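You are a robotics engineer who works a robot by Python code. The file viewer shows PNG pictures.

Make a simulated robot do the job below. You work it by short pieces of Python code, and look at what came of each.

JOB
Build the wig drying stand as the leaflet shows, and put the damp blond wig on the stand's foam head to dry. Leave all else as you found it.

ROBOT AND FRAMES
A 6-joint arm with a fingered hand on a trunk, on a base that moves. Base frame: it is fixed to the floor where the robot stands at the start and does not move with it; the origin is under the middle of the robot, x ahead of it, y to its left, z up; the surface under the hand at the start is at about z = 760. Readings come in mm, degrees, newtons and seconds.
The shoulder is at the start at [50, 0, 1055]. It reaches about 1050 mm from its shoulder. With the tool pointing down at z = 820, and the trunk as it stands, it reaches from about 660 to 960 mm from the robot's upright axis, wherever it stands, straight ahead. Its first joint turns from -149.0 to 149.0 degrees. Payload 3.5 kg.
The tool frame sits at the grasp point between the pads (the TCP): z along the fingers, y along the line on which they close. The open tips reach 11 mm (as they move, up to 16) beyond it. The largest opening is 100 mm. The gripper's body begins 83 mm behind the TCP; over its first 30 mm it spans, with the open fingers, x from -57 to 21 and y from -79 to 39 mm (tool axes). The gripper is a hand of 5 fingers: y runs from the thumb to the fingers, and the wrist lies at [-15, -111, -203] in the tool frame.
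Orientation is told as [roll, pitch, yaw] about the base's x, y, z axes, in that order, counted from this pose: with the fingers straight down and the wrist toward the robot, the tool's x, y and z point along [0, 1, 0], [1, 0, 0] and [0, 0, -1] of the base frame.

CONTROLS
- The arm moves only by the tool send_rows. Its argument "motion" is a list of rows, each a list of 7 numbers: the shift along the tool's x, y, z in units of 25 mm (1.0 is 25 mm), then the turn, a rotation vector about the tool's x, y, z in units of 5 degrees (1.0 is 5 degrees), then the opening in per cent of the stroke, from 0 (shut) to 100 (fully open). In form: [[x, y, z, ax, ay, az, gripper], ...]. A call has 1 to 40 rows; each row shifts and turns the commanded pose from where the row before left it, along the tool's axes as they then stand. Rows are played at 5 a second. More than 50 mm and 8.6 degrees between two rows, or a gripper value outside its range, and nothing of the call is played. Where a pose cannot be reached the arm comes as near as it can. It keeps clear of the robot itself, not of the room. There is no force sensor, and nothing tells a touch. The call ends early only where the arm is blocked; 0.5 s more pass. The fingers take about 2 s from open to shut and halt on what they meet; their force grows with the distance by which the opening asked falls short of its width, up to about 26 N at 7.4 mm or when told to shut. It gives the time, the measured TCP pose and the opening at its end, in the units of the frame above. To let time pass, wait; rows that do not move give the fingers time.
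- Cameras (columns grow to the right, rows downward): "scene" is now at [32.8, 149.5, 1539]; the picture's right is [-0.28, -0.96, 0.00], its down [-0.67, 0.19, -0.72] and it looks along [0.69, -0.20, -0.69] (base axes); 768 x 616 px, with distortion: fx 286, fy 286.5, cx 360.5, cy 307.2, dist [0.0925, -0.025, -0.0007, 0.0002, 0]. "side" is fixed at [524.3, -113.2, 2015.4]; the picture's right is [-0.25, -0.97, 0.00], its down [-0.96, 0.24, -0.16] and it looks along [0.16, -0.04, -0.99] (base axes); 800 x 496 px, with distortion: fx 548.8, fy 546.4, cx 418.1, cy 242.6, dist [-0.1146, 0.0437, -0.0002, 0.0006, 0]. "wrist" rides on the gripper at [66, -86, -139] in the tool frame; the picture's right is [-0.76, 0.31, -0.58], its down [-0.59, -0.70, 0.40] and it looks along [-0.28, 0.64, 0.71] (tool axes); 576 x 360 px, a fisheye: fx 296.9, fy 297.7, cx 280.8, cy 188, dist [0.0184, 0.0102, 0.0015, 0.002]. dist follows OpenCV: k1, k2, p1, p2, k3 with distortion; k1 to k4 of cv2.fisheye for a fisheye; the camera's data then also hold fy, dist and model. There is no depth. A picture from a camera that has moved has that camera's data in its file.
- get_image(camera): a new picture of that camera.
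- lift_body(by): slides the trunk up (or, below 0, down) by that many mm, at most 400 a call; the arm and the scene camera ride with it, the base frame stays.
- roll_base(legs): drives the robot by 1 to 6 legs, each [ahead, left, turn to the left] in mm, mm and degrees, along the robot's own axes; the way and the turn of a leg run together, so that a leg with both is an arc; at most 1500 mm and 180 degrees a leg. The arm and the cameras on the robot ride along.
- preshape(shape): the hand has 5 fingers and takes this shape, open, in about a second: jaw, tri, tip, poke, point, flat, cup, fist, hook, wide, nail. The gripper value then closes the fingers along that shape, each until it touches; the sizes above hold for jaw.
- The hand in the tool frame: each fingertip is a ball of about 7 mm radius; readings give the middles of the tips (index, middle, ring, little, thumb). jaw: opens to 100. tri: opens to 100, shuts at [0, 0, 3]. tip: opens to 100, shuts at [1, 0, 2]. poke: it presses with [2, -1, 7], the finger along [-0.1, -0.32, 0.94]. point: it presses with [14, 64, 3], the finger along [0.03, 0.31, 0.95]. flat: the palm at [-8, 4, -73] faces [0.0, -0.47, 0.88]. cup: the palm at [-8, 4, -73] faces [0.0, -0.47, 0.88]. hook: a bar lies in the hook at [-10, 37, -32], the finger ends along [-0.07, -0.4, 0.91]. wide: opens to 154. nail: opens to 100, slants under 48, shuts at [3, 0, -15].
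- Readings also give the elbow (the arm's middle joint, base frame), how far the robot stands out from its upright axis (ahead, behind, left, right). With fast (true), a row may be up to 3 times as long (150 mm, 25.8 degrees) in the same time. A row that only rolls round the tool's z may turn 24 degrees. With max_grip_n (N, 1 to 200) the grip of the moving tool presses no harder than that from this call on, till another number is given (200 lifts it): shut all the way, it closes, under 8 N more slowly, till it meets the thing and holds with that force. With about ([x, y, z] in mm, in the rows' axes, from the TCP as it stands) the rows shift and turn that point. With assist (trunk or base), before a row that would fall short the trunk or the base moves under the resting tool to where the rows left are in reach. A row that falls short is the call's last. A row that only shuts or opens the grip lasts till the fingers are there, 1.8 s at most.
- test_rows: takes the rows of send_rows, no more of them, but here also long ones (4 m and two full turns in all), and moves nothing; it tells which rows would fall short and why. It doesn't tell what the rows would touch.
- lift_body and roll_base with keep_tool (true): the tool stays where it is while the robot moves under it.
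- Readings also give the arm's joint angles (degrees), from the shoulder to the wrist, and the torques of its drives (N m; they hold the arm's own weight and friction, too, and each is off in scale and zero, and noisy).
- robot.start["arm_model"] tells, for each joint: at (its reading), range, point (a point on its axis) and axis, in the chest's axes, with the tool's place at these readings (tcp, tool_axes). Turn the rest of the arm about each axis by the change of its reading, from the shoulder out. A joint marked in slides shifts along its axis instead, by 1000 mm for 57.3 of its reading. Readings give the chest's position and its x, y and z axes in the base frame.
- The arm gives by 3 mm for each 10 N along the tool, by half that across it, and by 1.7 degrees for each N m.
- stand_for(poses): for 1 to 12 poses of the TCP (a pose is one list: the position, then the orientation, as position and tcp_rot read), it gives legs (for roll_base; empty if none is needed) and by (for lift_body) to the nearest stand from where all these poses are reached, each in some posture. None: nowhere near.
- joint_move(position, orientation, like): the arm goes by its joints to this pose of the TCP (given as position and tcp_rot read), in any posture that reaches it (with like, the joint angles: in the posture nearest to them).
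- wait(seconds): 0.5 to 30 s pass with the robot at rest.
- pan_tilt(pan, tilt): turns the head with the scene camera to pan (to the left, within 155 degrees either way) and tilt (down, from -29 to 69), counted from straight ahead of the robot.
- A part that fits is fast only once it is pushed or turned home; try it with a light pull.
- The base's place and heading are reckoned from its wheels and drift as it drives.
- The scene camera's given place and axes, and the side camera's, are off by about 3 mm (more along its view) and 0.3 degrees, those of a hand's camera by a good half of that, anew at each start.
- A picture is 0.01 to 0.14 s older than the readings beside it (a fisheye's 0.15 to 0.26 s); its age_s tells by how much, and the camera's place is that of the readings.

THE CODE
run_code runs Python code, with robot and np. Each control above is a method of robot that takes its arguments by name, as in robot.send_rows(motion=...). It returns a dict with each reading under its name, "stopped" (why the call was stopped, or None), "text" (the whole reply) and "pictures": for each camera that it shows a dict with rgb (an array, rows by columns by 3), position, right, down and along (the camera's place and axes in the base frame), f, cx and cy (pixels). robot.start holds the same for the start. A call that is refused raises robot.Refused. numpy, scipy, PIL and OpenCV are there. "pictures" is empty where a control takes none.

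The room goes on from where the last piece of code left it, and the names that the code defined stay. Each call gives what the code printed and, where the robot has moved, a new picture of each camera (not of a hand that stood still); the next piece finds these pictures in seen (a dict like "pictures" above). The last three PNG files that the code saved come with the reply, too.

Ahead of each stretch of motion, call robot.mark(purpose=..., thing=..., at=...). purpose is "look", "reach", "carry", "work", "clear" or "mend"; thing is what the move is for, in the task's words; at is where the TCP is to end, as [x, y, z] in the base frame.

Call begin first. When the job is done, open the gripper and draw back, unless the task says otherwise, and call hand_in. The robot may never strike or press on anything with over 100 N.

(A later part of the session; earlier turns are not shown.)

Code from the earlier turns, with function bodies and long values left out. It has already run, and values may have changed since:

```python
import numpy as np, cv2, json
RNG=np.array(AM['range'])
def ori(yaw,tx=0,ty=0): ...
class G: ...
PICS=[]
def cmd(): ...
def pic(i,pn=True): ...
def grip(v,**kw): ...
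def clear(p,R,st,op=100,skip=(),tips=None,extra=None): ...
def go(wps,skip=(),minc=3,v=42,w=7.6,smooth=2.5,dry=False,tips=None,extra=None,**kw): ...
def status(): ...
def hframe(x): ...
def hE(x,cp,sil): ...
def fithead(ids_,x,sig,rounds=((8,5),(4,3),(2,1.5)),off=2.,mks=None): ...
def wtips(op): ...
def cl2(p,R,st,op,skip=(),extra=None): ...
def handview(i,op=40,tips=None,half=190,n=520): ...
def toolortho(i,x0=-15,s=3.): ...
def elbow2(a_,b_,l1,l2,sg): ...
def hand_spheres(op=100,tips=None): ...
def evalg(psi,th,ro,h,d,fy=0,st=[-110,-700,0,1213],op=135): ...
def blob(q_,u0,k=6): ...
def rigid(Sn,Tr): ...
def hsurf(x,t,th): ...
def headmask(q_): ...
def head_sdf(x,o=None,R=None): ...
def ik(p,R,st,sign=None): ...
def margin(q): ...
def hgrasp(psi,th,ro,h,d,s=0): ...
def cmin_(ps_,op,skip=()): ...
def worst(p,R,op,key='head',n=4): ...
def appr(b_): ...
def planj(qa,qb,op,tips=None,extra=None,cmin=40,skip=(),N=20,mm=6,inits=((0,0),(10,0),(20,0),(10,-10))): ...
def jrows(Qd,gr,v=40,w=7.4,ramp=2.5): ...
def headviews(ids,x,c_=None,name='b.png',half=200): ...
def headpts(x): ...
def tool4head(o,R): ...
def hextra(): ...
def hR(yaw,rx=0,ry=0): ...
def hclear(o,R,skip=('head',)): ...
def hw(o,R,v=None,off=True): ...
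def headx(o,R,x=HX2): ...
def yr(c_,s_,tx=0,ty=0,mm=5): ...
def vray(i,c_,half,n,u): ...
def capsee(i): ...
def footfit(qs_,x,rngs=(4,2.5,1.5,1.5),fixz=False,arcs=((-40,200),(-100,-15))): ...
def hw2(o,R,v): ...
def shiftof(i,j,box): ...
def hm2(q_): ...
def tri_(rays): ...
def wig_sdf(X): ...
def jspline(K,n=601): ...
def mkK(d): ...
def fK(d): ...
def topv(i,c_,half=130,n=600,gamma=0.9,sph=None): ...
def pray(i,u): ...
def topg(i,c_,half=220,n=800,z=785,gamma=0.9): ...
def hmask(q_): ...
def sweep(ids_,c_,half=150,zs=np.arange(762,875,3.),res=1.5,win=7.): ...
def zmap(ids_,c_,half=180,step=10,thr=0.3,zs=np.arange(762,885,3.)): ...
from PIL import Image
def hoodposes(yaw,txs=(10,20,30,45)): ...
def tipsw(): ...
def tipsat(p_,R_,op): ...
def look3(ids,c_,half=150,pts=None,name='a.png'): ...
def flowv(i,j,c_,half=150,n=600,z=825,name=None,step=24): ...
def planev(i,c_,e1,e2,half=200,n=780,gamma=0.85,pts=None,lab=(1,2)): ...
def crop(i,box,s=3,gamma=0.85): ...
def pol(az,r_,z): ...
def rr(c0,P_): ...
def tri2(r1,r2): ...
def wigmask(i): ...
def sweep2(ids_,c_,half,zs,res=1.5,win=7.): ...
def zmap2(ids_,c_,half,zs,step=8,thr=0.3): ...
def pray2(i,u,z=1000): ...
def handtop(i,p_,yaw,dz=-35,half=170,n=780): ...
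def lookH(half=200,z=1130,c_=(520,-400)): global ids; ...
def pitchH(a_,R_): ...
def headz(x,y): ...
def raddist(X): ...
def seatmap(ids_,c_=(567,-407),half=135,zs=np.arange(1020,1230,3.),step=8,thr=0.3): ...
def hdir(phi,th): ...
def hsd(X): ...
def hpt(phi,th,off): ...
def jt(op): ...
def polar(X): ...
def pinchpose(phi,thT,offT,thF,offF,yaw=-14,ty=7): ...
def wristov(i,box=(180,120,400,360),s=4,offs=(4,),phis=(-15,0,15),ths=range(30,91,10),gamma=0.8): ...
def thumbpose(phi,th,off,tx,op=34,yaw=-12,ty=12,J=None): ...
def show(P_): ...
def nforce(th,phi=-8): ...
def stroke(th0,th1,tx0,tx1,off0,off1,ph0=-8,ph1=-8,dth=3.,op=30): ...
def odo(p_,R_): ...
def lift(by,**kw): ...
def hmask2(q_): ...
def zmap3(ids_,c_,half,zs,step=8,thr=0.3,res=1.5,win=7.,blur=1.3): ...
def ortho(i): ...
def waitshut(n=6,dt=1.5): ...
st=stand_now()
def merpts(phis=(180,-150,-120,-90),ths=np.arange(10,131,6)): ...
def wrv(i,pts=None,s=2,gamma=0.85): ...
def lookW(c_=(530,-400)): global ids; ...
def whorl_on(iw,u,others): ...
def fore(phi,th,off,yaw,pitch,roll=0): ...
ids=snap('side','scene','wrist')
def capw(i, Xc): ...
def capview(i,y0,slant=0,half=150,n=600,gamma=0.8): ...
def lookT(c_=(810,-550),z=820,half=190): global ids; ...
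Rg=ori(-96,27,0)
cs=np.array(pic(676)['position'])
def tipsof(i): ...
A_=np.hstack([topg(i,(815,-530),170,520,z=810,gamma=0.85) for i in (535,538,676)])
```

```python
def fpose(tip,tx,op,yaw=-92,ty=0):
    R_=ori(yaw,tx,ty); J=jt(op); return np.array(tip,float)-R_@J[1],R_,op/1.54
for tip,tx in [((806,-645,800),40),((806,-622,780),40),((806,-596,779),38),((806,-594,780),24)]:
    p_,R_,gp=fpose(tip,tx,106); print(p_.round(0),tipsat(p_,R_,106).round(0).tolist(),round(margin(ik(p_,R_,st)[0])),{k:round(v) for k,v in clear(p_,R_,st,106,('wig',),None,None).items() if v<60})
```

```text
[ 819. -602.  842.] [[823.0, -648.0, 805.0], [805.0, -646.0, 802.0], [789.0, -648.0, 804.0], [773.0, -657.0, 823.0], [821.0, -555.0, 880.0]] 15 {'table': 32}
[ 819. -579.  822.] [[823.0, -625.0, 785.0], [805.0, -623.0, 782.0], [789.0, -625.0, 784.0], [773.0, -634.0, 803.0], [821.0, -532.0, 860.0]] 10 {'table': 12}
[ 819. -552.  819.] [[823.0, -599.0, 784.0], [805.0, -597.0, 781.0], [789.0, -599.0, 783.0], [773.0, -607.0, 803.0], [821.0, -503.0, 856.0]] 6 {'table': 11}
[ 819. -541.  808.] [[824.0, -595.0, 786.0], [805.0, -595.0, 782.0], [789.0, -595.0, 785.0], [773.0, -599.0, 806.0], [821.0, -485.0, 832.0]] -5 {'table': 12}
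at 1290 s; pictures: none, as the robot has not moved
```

```python
print(RNG)
for yaw in (-100,-92,-85):
  for ty in (-10,-5,0,5,10):
    out=[]
    for tip,tx in [((806,-622,780),40),((806,-596,779),38),((806,-594,780),24)]:
        p_,R_,gp=fpose(tip,tx,106,yaw,ty); q=ik(p_,R_,st)[0]; out.append(round(margin(q)))
    print(yaw,ty,out,q.round(0),tipsat(p_,R_,106).round(0)[[0,1,2,4]].tolist())
```

```text
[[-147.  147.]
 [  38.  138.]
 [   0.    0.]
 [   0.   19.]
 [-164.  164.]
 [-115.  115.]
 [-172.  172.]]
-100 -10 [0, -5, -18] [-26.  78.   0.  22.  -6. -93. 122.] [[824.0, -597.0, 783.0], [806.0, -595.0, 782.0], [790.0, -594.0, 788.0], [837.0, -487.0, 830.0]]
-100 -5 [5, 0, -13] [-27.  78.   0.  21.  -8. -90. 126.] [[824.0, -597.0, 784.0], [805.0, -595.0, 782.0], [790.0, -594.0, 786.0], [837.0, -488.0, 831.0]]
-100 0 [11, 5, -8] [-28.  78.   0.  20. -10. -87. 130.] [[823.0, -598.0, 786.0], [805.0, -595.0, 782.0], [789.0, -593.0, 785.0], [836.0, -488.0, 832.0]]
-100 5 [15, 10, -4] [-28.  78.   0.  20. -13. -83. 134.] [[823.0, -598.0, 787.0], [805.0, -595.0, 782.0], [789.0, -592.0, 784.0], [836.0, -489.0, 833.0]]
-100 10 [20, 14, 0] [-29.  78.   0.  19. -16. -81. 138.] [[822.0, -599.0, 788.0], [805.0, -594.0, 782.0], [789.0, -592.0, 782.0], [836.0, -489.0, 834.0]]
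-92 -10 [-1, -5, -16] [-27.  78.   0.  22.  -8. -92. 115.] [[824.0, -594.0, 783.0], [806.0, -595.0, 782.0], [791.0, -597.0, 788.0], [822.0, -484.0, 830.0]]
-92 -5 [5, 0, -10] [-27.  78.   0.  21.  -9. -89. 119.] [[824.0, -595.0, 784.0], [805.0, -595.0, 782.0], [790.0, -596.0, 786.0], [822.0, -485.0, 831.0]]
-92 0 [10, 6, -5] [-28.  78.   0.  20. -11. -85. 122.] [[824.0, -595.0, 786.0], [805.0, -595.0, 782.0], [789.0, -595.0, 785.0], [821.0, -485.0, 832.0]]
-92 5 [16, 11, 0] [-29.  78.   0.  19. -13. -82. 126.] [[823.0, -596.0, 787.0], [805.0, -595.0, 782.0], [789.0, -595.0, 784.0], [821.0, -485.0, 833.0]]
-92 10 [21, 16, 4] [-29.  77.   0.  18. -16. -78. 131.] [[822.0, -597.0, 788.0], [805.0, -595.0, 782.0], [789.0, -594.0, 782.0], [821.0, -486.0, 834.0]]
-85 -10 [-1, -5, -14] [-27.  78.   0.  21.  -9. -91. 109.] [[824.0, -592.0, 783.0], [806.0, -595.0, 782.0], [791.0, -598.0, 788.0], [808.0, -483.0, 830.0]]
-85 -5 [5, 0, -8] [-28.  78.   0.  20. -10. -87. 112.] [[824.0, -593.0, 784.0], [806.0, -595.0, 782.0], [790.0, -598.0, 786.0], [808.0, -483.0, 831.0]]
-85 0 [10, 6, -3] [-28.  78.   0.  19. -12. -84. 116.] [[824.0, -593.0, 786.0], [805.0, -595.0, 782.0], [790.0, -597.0, 785.0], [808.0, -484.0, 832.0]]
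-85 5 [16, 11, 3] [-29.  78.   0.  19. -14. -80. 120.] [[823.0, -594.0, 787.0], [805.0, -595.0, 782.0], [789.0, -597.0, 784.0], [808.0, -484.0, 833.0]]
-85 10 [21, 17, 8] [-29.  77.   0.  18. -16. -76. 124.] [[822.0, -595.0, 788.0], [805.0, -595.0, 782.0], [789.0, -596.0, 782.0], [807.0, -485.0, 834.0]]
at 1290 s; pictures: none, as the robot has not moved
```

```python
YW,TY=-90,10
r=go([(*fpose((806,-655,812),38,106,YW,TY),16),(*fpose((806,-632,780),40,106,YW,TY),8),(*fpose((806,-598,779),38,106,YW,TY),7)],skip=('wig',))
lookT((815,-530),810,180)
```

```text
rows 18 margin 16.1 jump 4 qmin [-25.  77.   0.  15.  -9. -87. 113.] qmax [-19.  84.   0.  16.  -1. -69. 123.] {'table': 11, 'leaflet2': 45, 'railR': 59, 'capBR': 70}
t 1293.5 at [ 819.  -555.1  821.4] err [ 2.9 -0.6  0.6] rerr [-0.1   0.24  0.09] w 107.3 F [ 0.1  0.  -0.2] t6 0.04
pics {'side': 679, 'scene': 680, 'wrist': 681}
[[825.0, -603.0, 788.0], [808.0, -600.0, 782.0], [791.0, -601.0, 783.0], [773.0, -609.0, 799.0], [818.0, -506.0, 858.0]]
at 1294 s; pictures: scene, wrist, side, a.png, b.png
```

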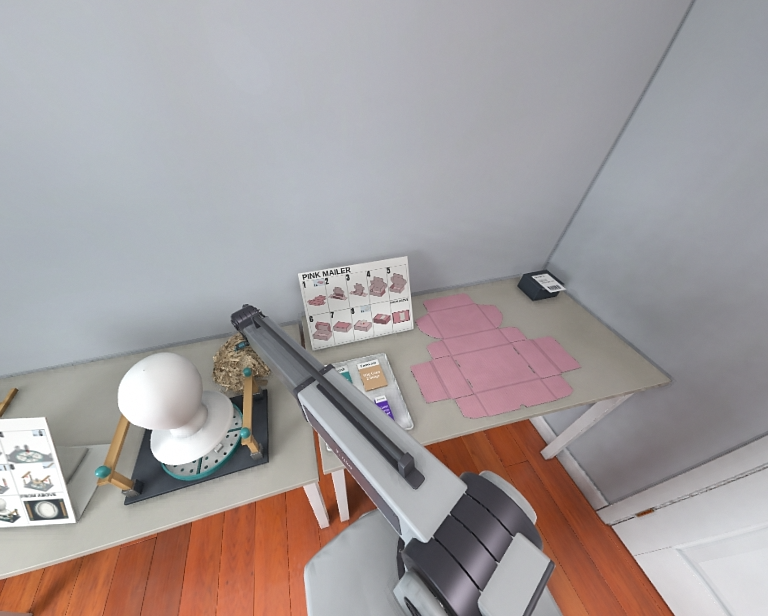

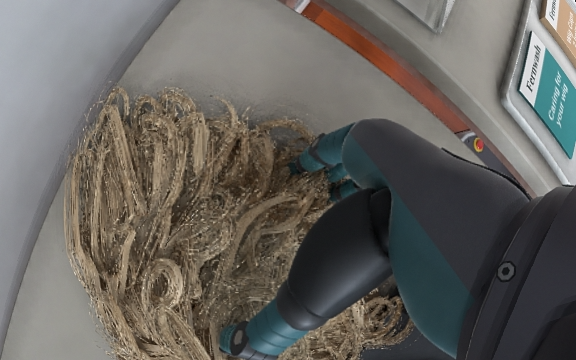

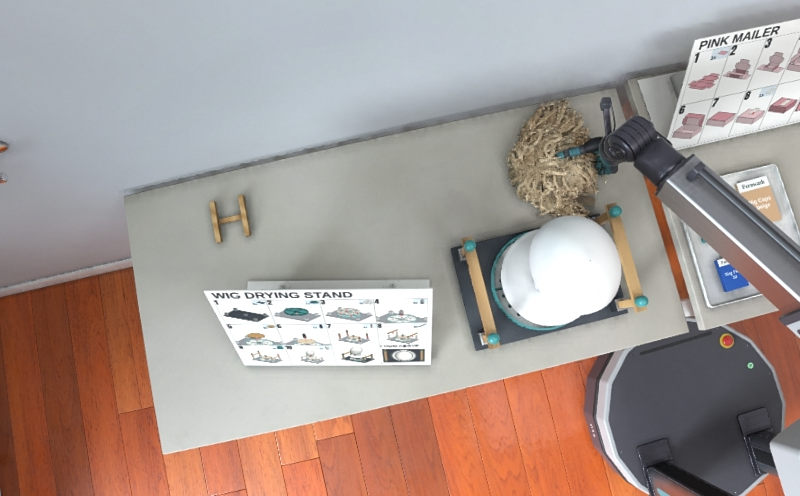

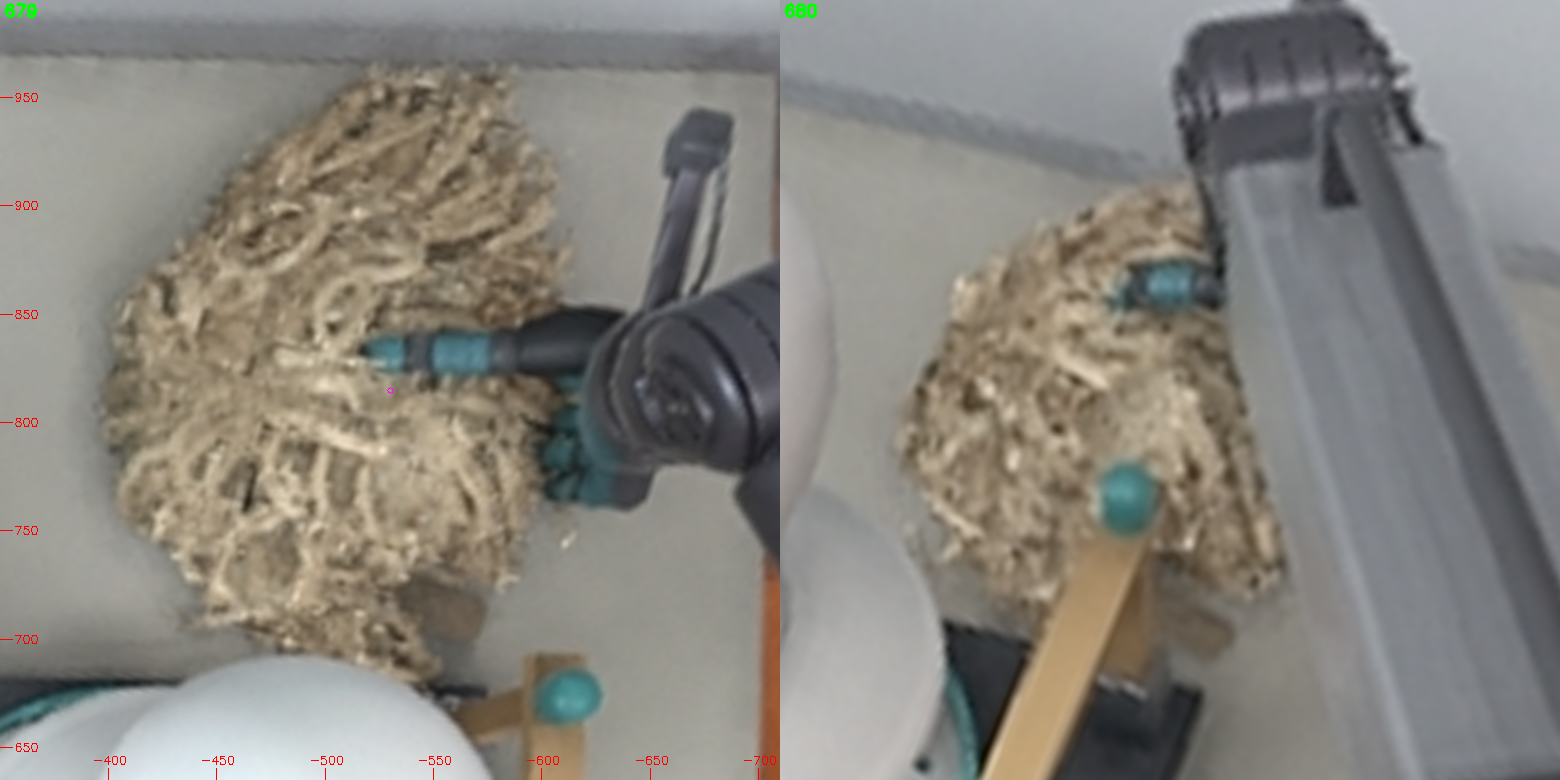

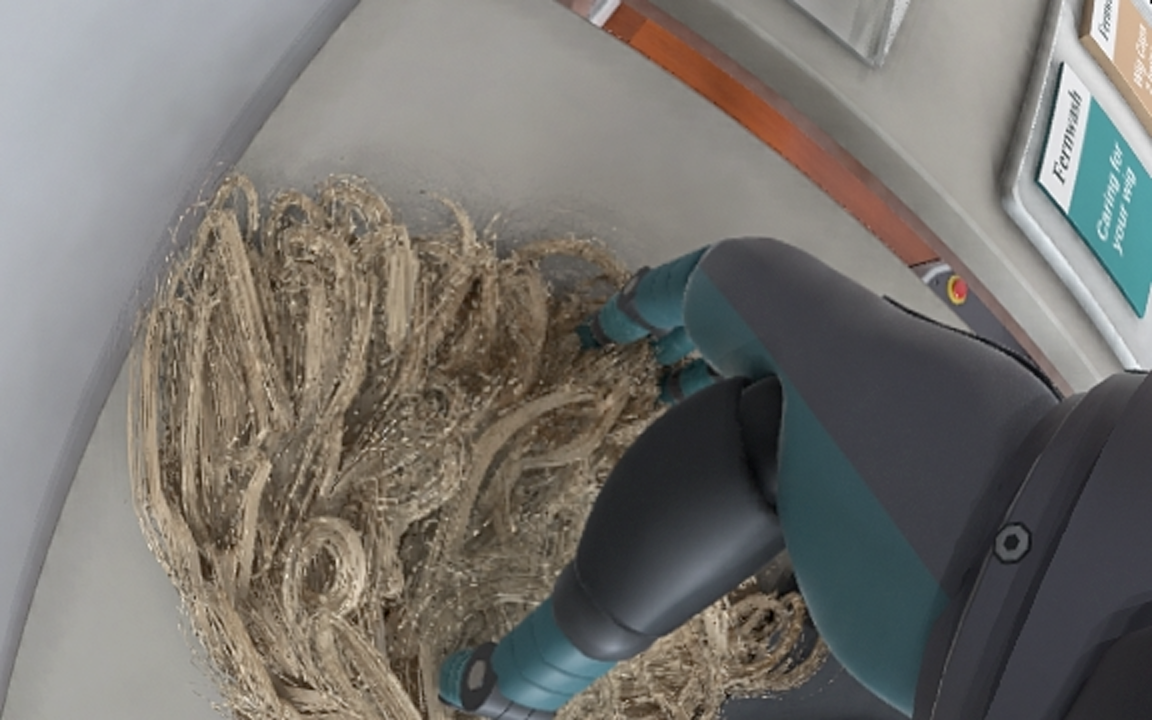

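```python
r=go([(*fpose((806,-581,775),38,106,YW,TY),5)],skip=('wig',))
i0=ids['side']; lookT((815,-530),810,180)
A_,B_,C_=flowv(i0,ids['side'],(815,-530),170,680,z=815,step=20); Image.fromarray(np.hstack([B_,C_])).save('c.png')
```

```text
rows 7 margin 13.4 jump 0 qmin [-26.  77.   0.  16.  -3. -70. 123.] qmax [-25.  77.   0.  17.  -3. -70. 124.] {'table': 7, 'postBR': 69, 'railR': 58, 'capBR': 67}
t 1295.1 at [ 817.4 -536.7  816.8] err [1.3 0.8 0. ] rerr [-0.1   0.24  0.09] w 107.3 F [ 0.   0.1 -0.4] t6 0.06
pics {'side': 682, 'scene': 683, 'wrist': 684}
[[823.0, -585.0, 783.0], [807.0, -582.0, 777.0], [789.0, -583.0, 778.0], [771.0, -591.0, 795.0], [817.0, -488.0, 854.0]]
at 1295 s; pictures: scene, wrist, side, a.png, b.png, c.png
```

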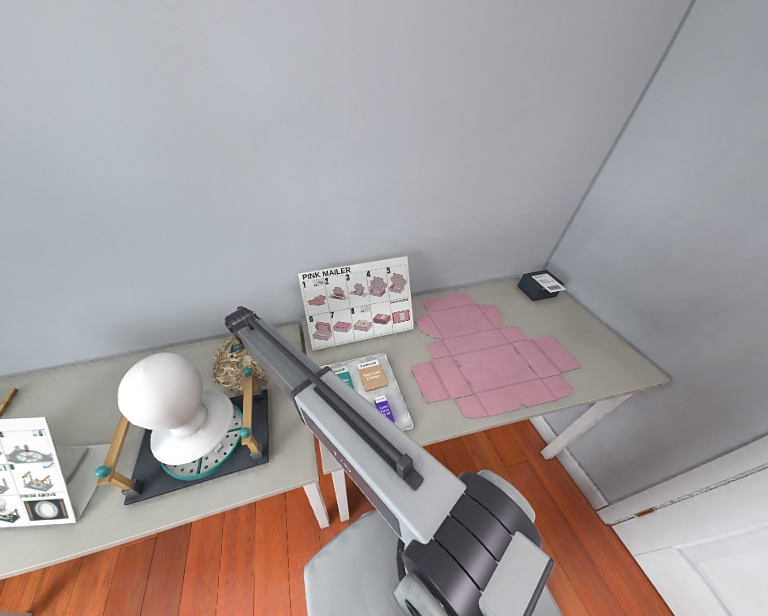

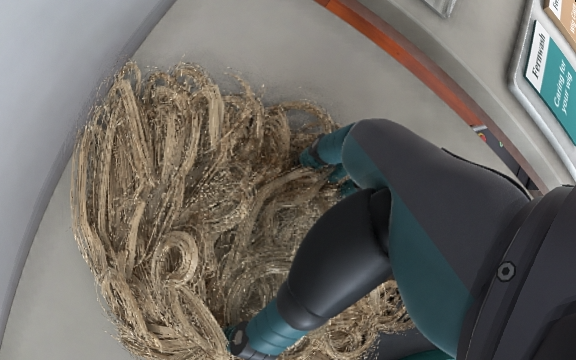

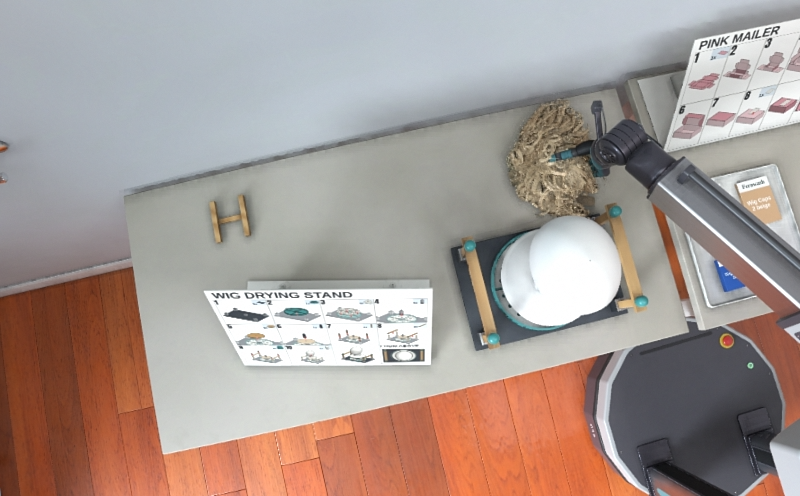

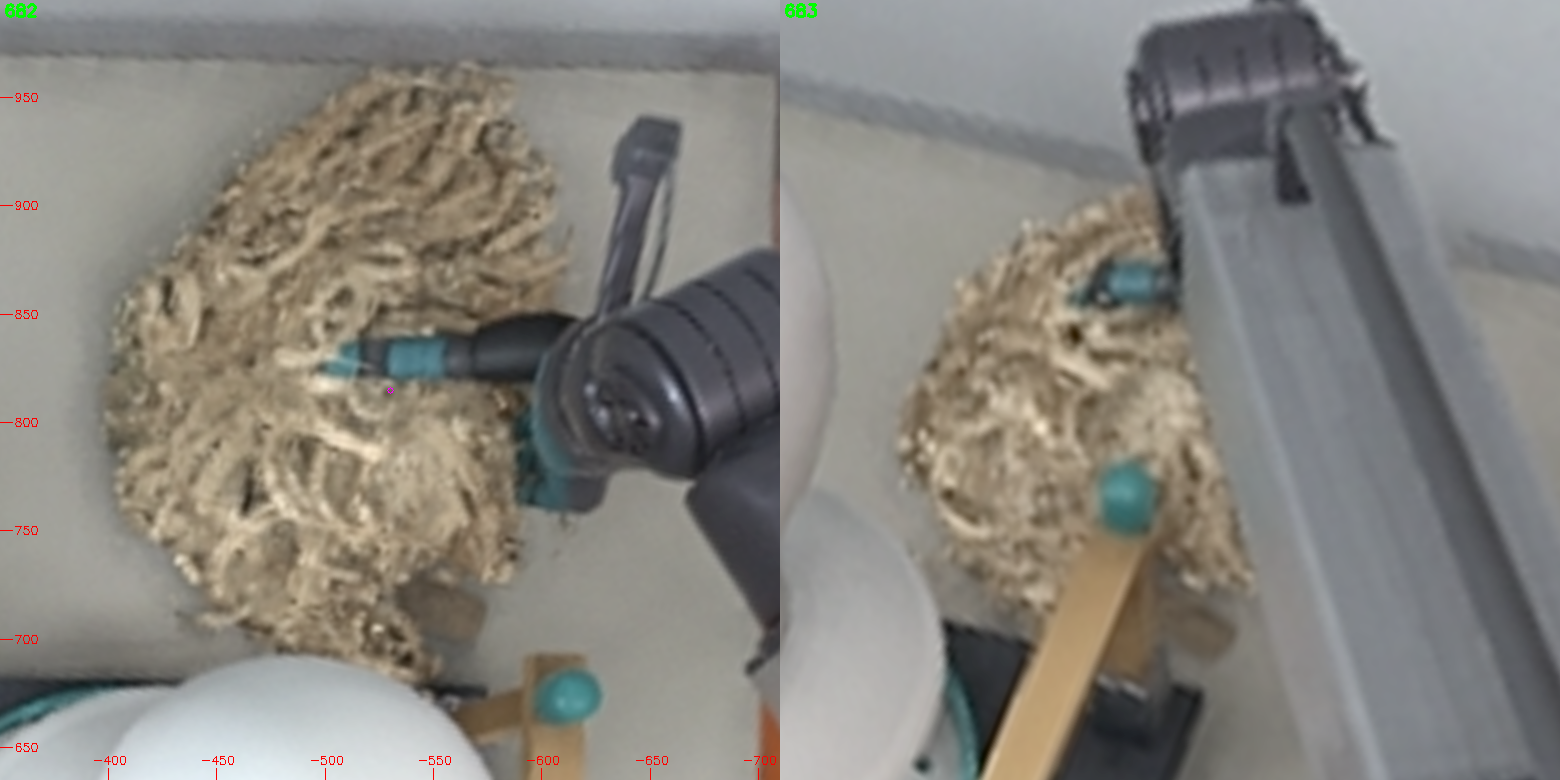

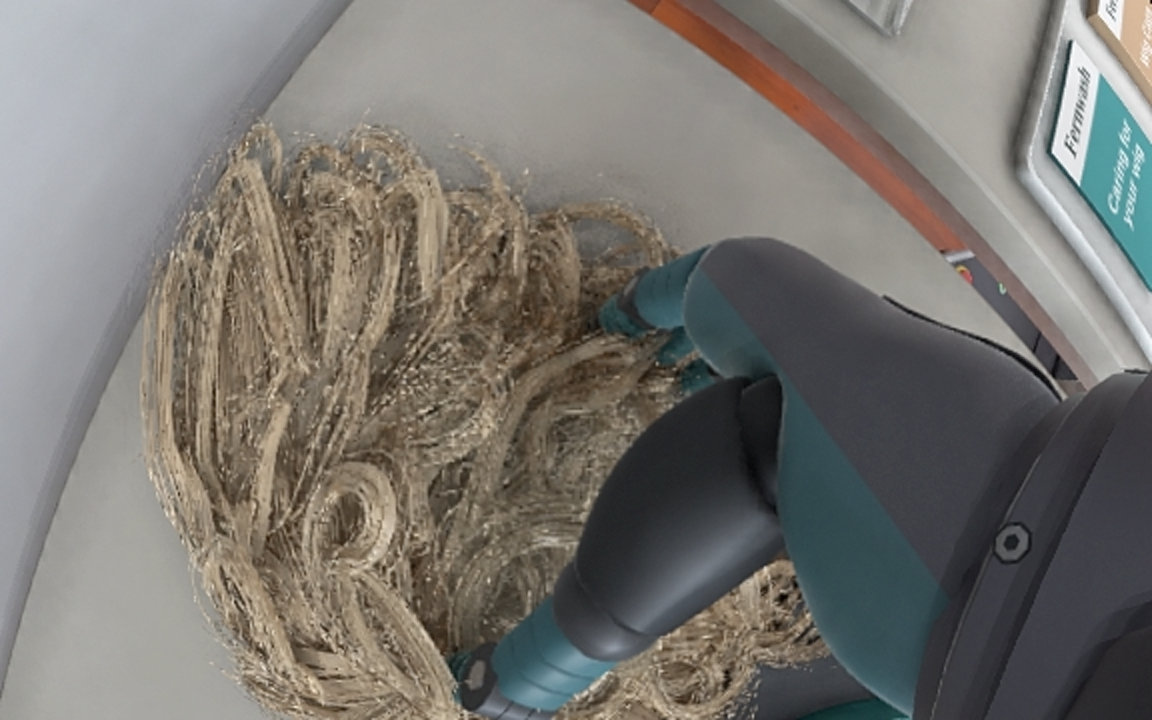

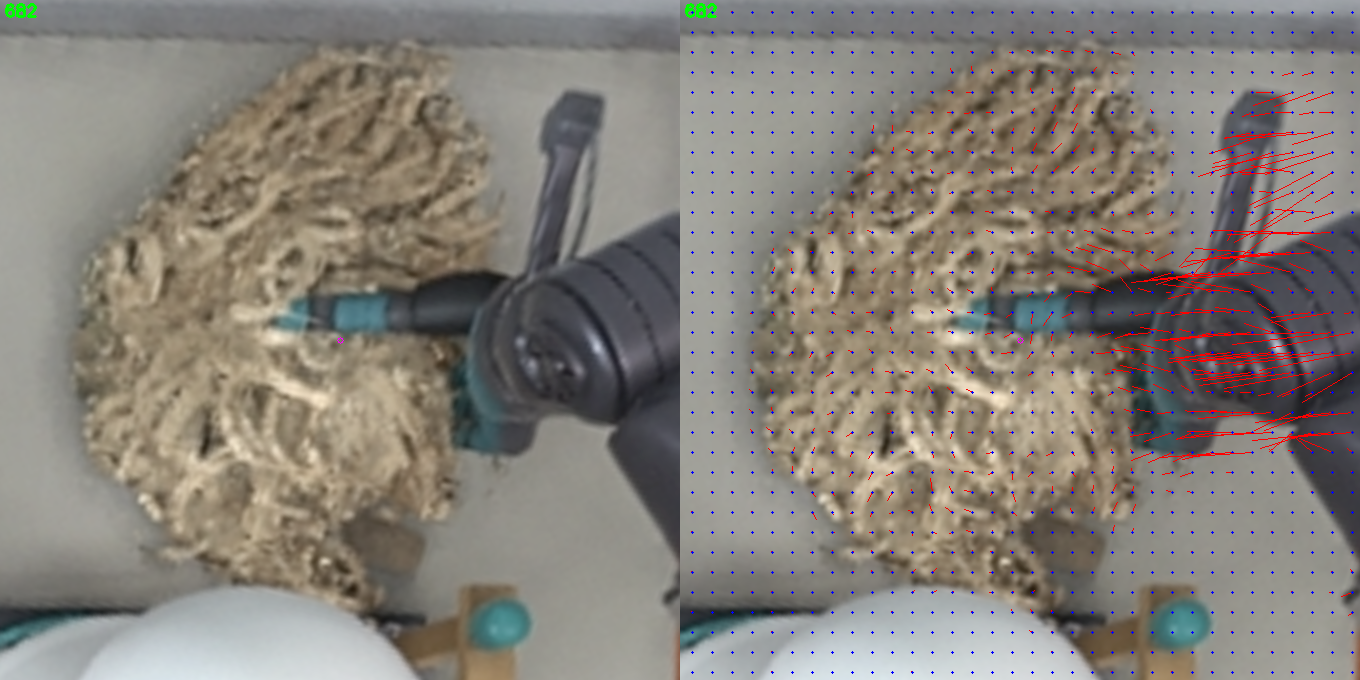

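```python
p_,R_,gp=fpose((806,-577,776),25,88,YW,TY); print(tipsat(p_,R_,88).round(0).tolist())
r=go([(p_,R_,gp,5)],skip=('wig',),w=2.5)
i0=ids['side']; lookT((815,-530),810,180)
A_,B_,C_=flowv(i0,ids['side'],(815,-530),170,680,z=815,step=20); Image.fromarray(np.hstack([B_,C_])).save('c.png')
```

```text
[[823.0, -578.0, 783.0], [805.0, -577.0, 776.0], [789.0, -578.0, 777.0], [770.0, -581.0, 795.0], [817.0, -485.0, 822.0]]
rows 9 margin 3.8 jump 2 qmin [-30.  77.   0.  17. -15. -77. 124.] qmax [-26.  77.   0.  18.  -4. -70. 129.] {'table': 6, 'head': 64, 'postBR': 69, 'railR': 57, 'capBR': 67}
t 1297.4 at [ 817.7 -532.5  803.1] err [ 1.6  0.9 -0. ] rerr [-0.3   0.27  0.13] w 61.7 F [-0.  -0.3 -0.1] t6 0.01
pics {'side': 685, 'scene': 686, 'wrist': 687}
[[825.0, -567.0, 784.0], [808.0, -564.0, 783.0], [791.0, -563.0, 784.0], [773.0, -569.0, 793.0], [818.0, -503.0, 815.0]]
at 1297 s; pictures: scene, wrist, side, a.png, b.png, c.png
```

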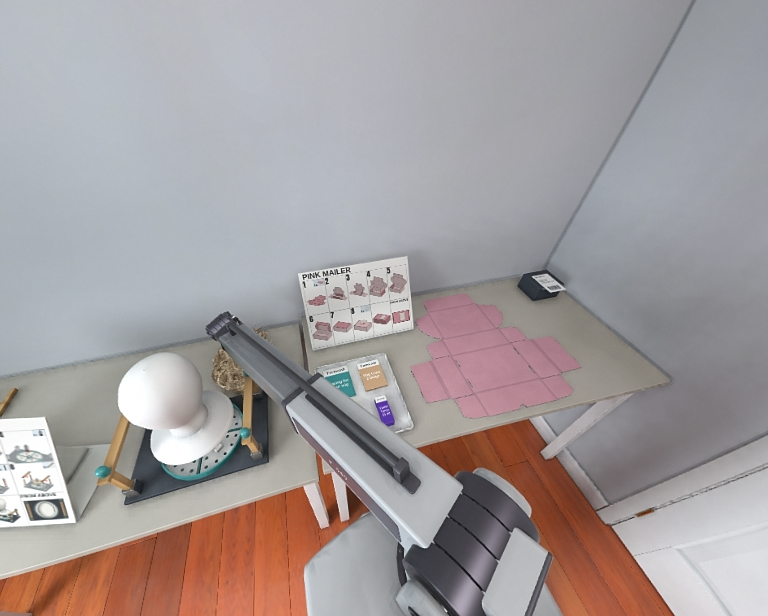

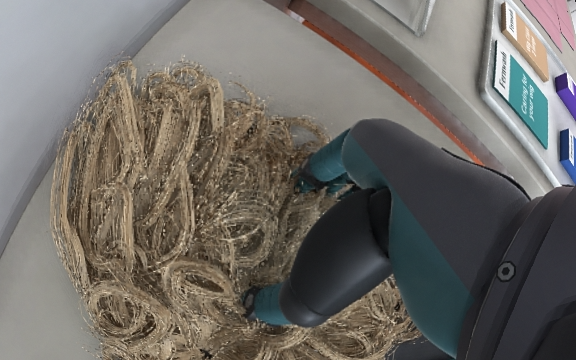

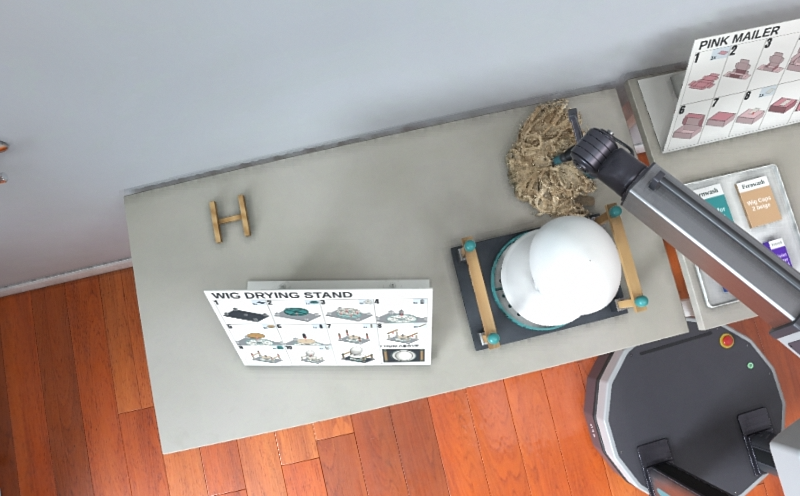

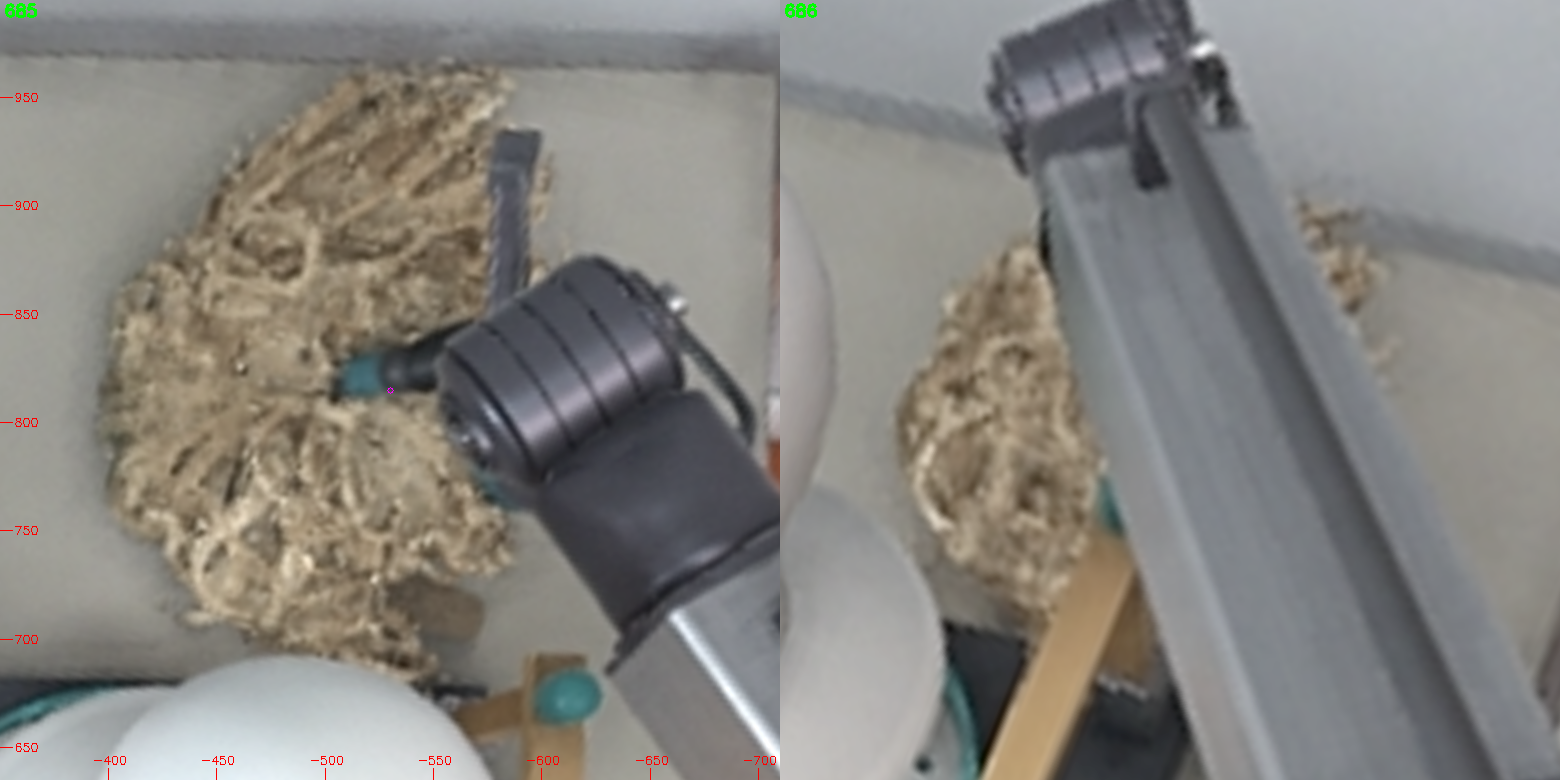

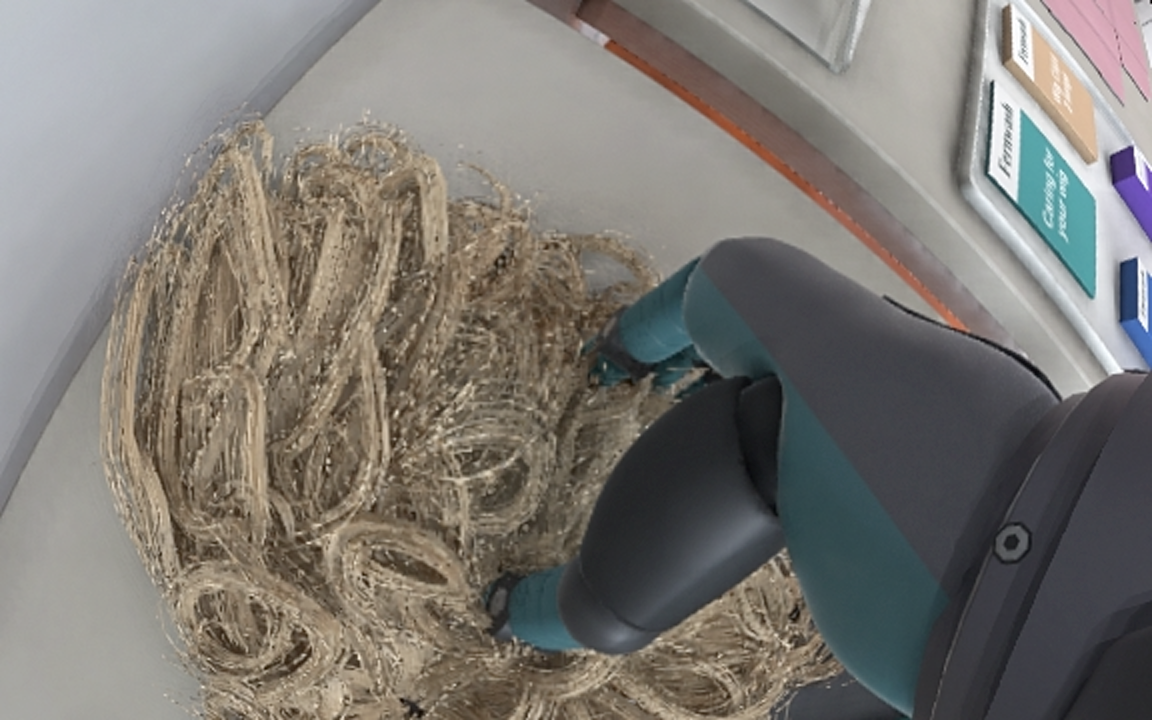

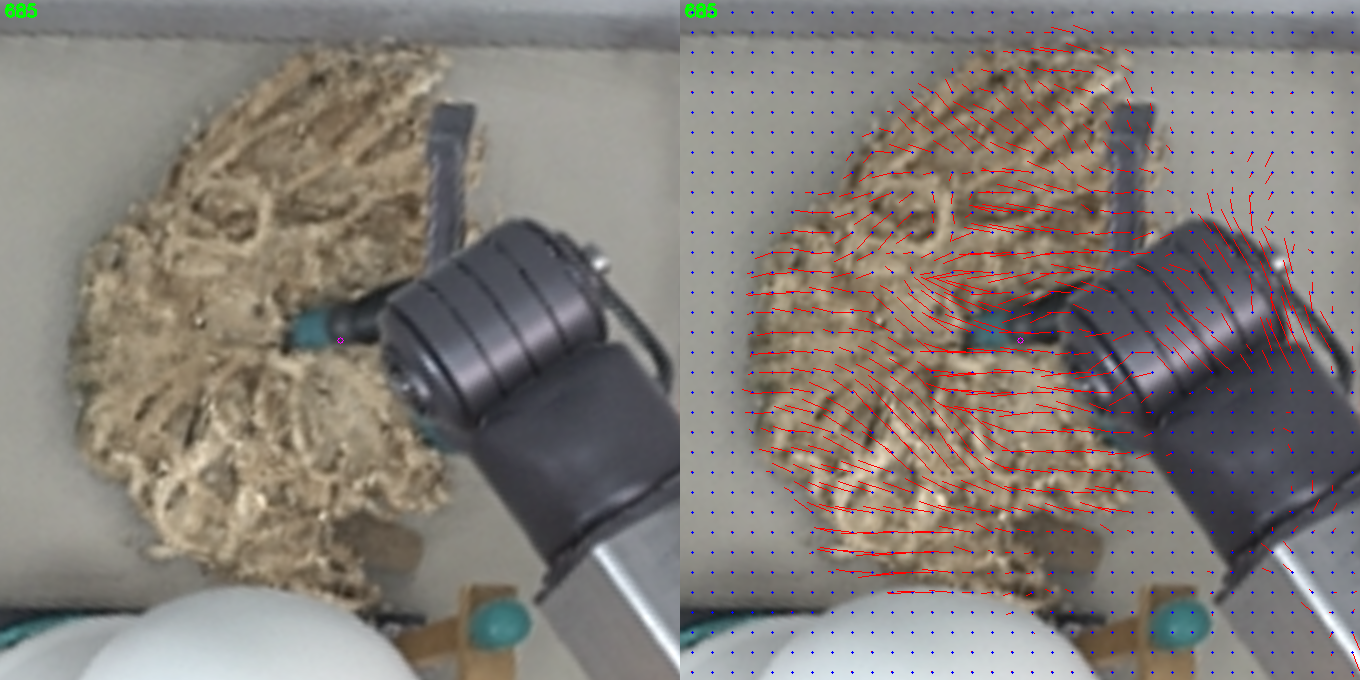

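```python
r=grip(0); r=waitshut(n=4,dt=1.0); status()
i0=ids['side']; lookT((815,-530),810,180)
```

```text
t 1298.4 at [ 817.8 -532.4  803.1] err [ 1.7  1.  -0. ] rerr [-0.3   0.27  0.13] w 27.6 F [-0.  -0.2  0.1] t6 -0.01
  tips [[6.3, 18.7, 2.9], [-11.0, 19.2, 0.9], [-27.0, 29.7, 0.9], [-43.1, 30.6, -12.3], [3.3, 0.1, -6.6]]
1299.7 17.4 [[6.2, 18.6, 3.5], [-10.7, 15.1, 3.1], [-27.3, 13.2, 1.3], [-42.8, 15.5, -10.3], [3.0, 0.6, -3.5]]
1300.7 14.1 [[6.5, 19.0, 3.7], [-11.6, 14.3, 3.0], [-27.6, 10.7, -0.5], [-42.8, 13.5, -10.8], [4.1, -0.7, -2.3]]
t 1300.7 at [ 817.8 -532.4  803.2] err [1.7 1.  0.1] rerr [-0.2   0.18  0.19] w 14.1 F [-0.  -0.2 -0. ] t6 0.04
pics {'side': 688, 'scene': 689, 'wrist': 690}
[[825.0, -549.0, 793.0], [807.0, -543.0, 793.0], [791.0, -540.0, 795.0], [774.0, -546.0, 801.0], [821.0, -533.0, 806.0]]
at 1301 s; pictures: scene, wrist, side, a.png, b.png
```

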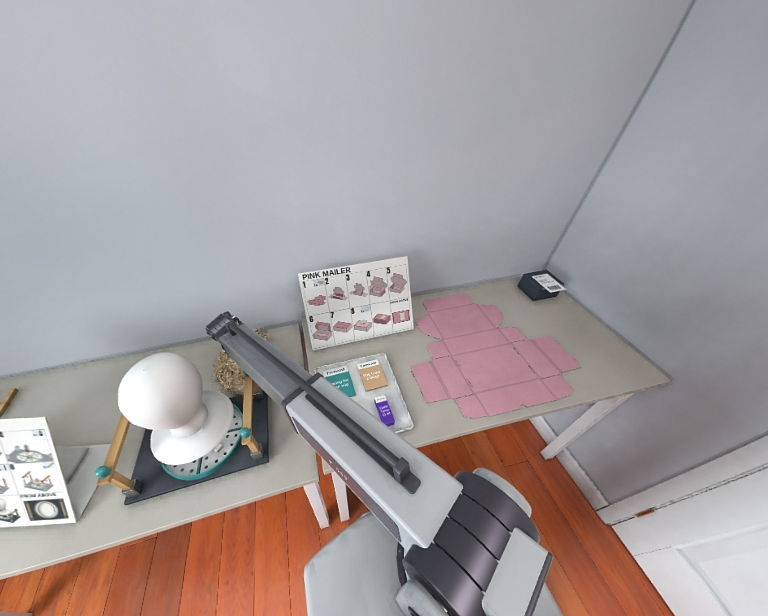

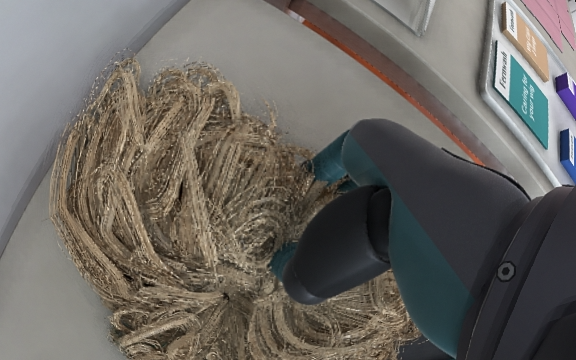

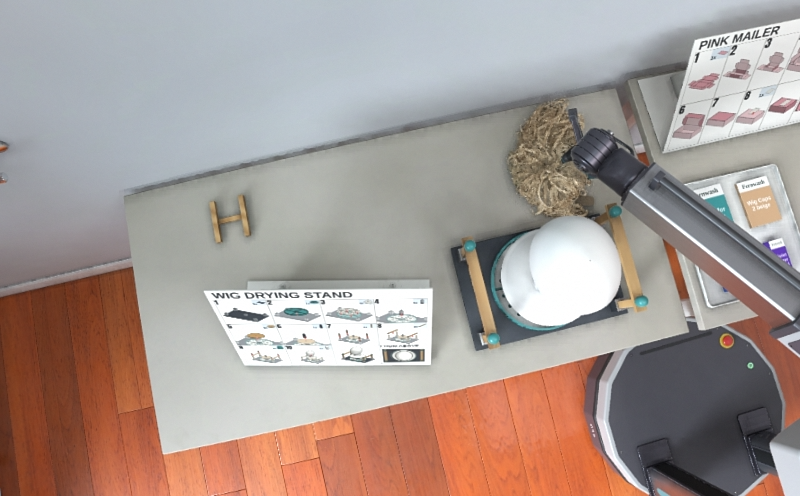

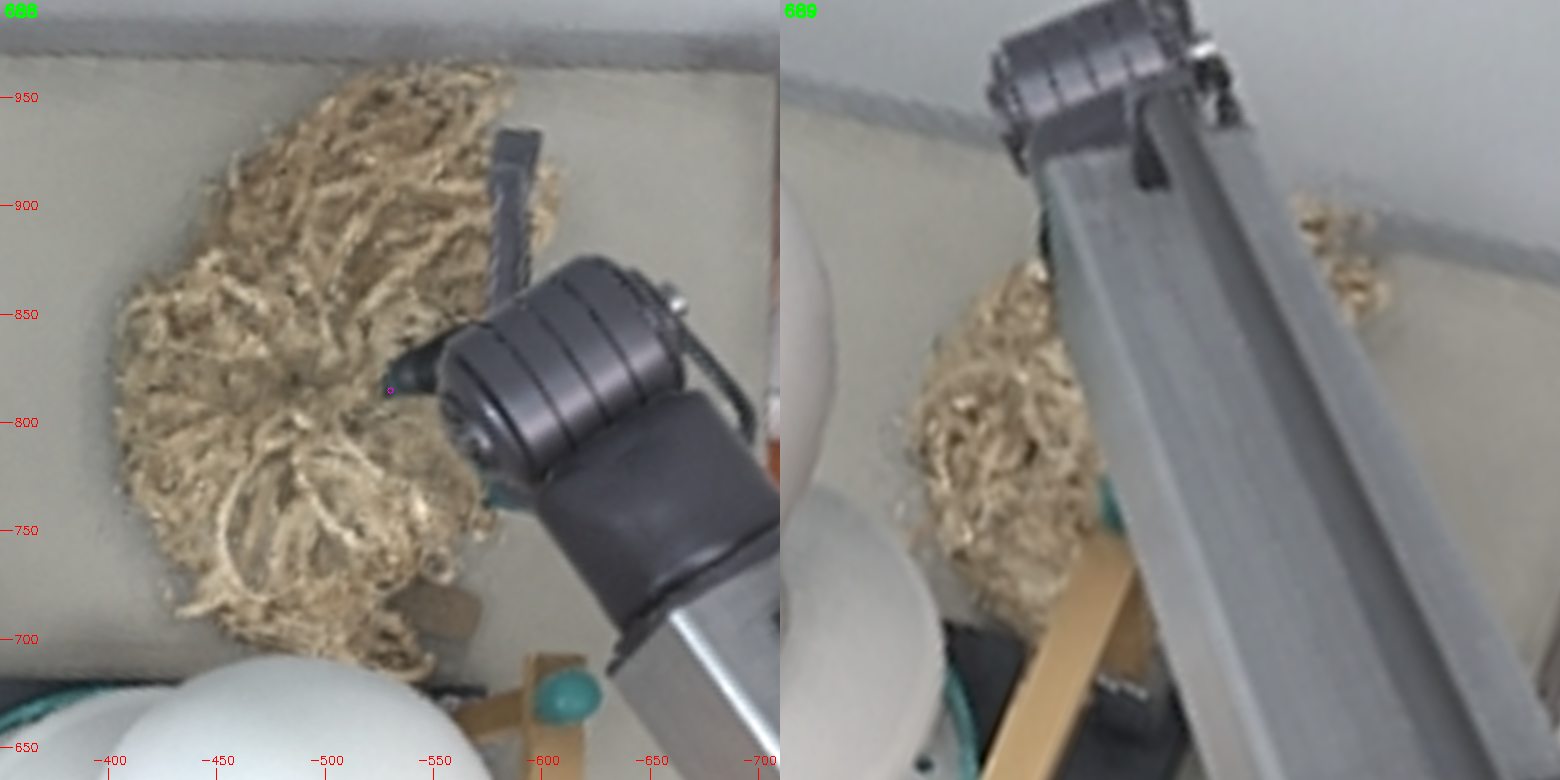

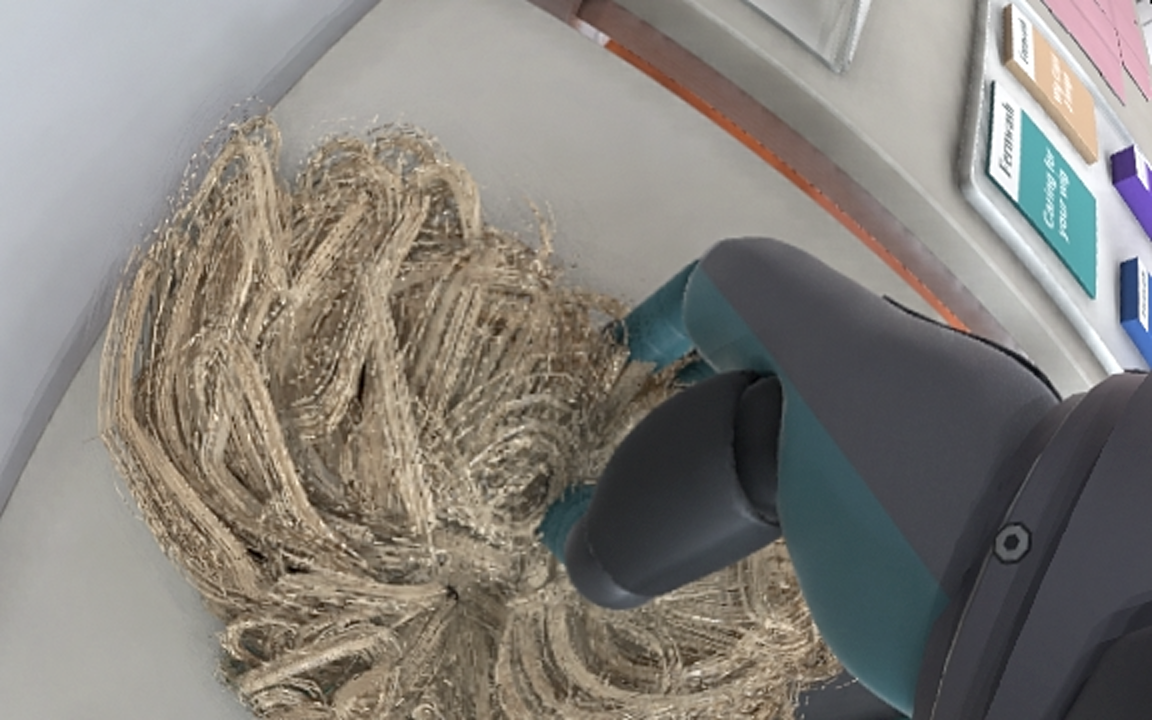

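```python
robot.mark(purpose='carry',thing='damp blond wig',at=[630,-407,1150])
p,R=cmd()
r=go([(p+[-2,0,70],R,0,8),(np.array([815,-545,1040.]),ori(-80,24,8),0,16)],skip=('wig',))
print(r['fingertips']); lookT((815,-540),960,190)
```

```text
rows 23 margin 4.0 jump 1 qmin [-30.  77.   0.  17. -15. -92. 113.] qmax [-29.  94.   0.  18. -15. -77. 129.] {'table': 28, 'head': 63, 'railR': 58, 'capBR': 69}
t 1305.6 at [ 817.2 -544.1 1040.5] err [2.2 0.9 0.5] rerr [-0.33  0.13  0.18] w 8.5 F [-0.5  0.1 -0.7] t6 0.04
[[5.0, 17.6, 4.2], [-11.4, 12.0, 3.8], [-28.0, 8.4, 1.2], [-42.7, 9.9, -11.2], [3.7, -0.7, -1.5]]
pics {'side': 691, 'scene': 692, 'wrist': 693}
[[825.0, -558.0, 1030.0], [808.0, -555.0, 1031.0], [791.0, -555.0, 1033.0], [776.0, -563.0, 1041.0], [821.0, -544.0, 1043.0]]
at 1307 s; pictures: scene, wrist, side, a.png, b.png
```

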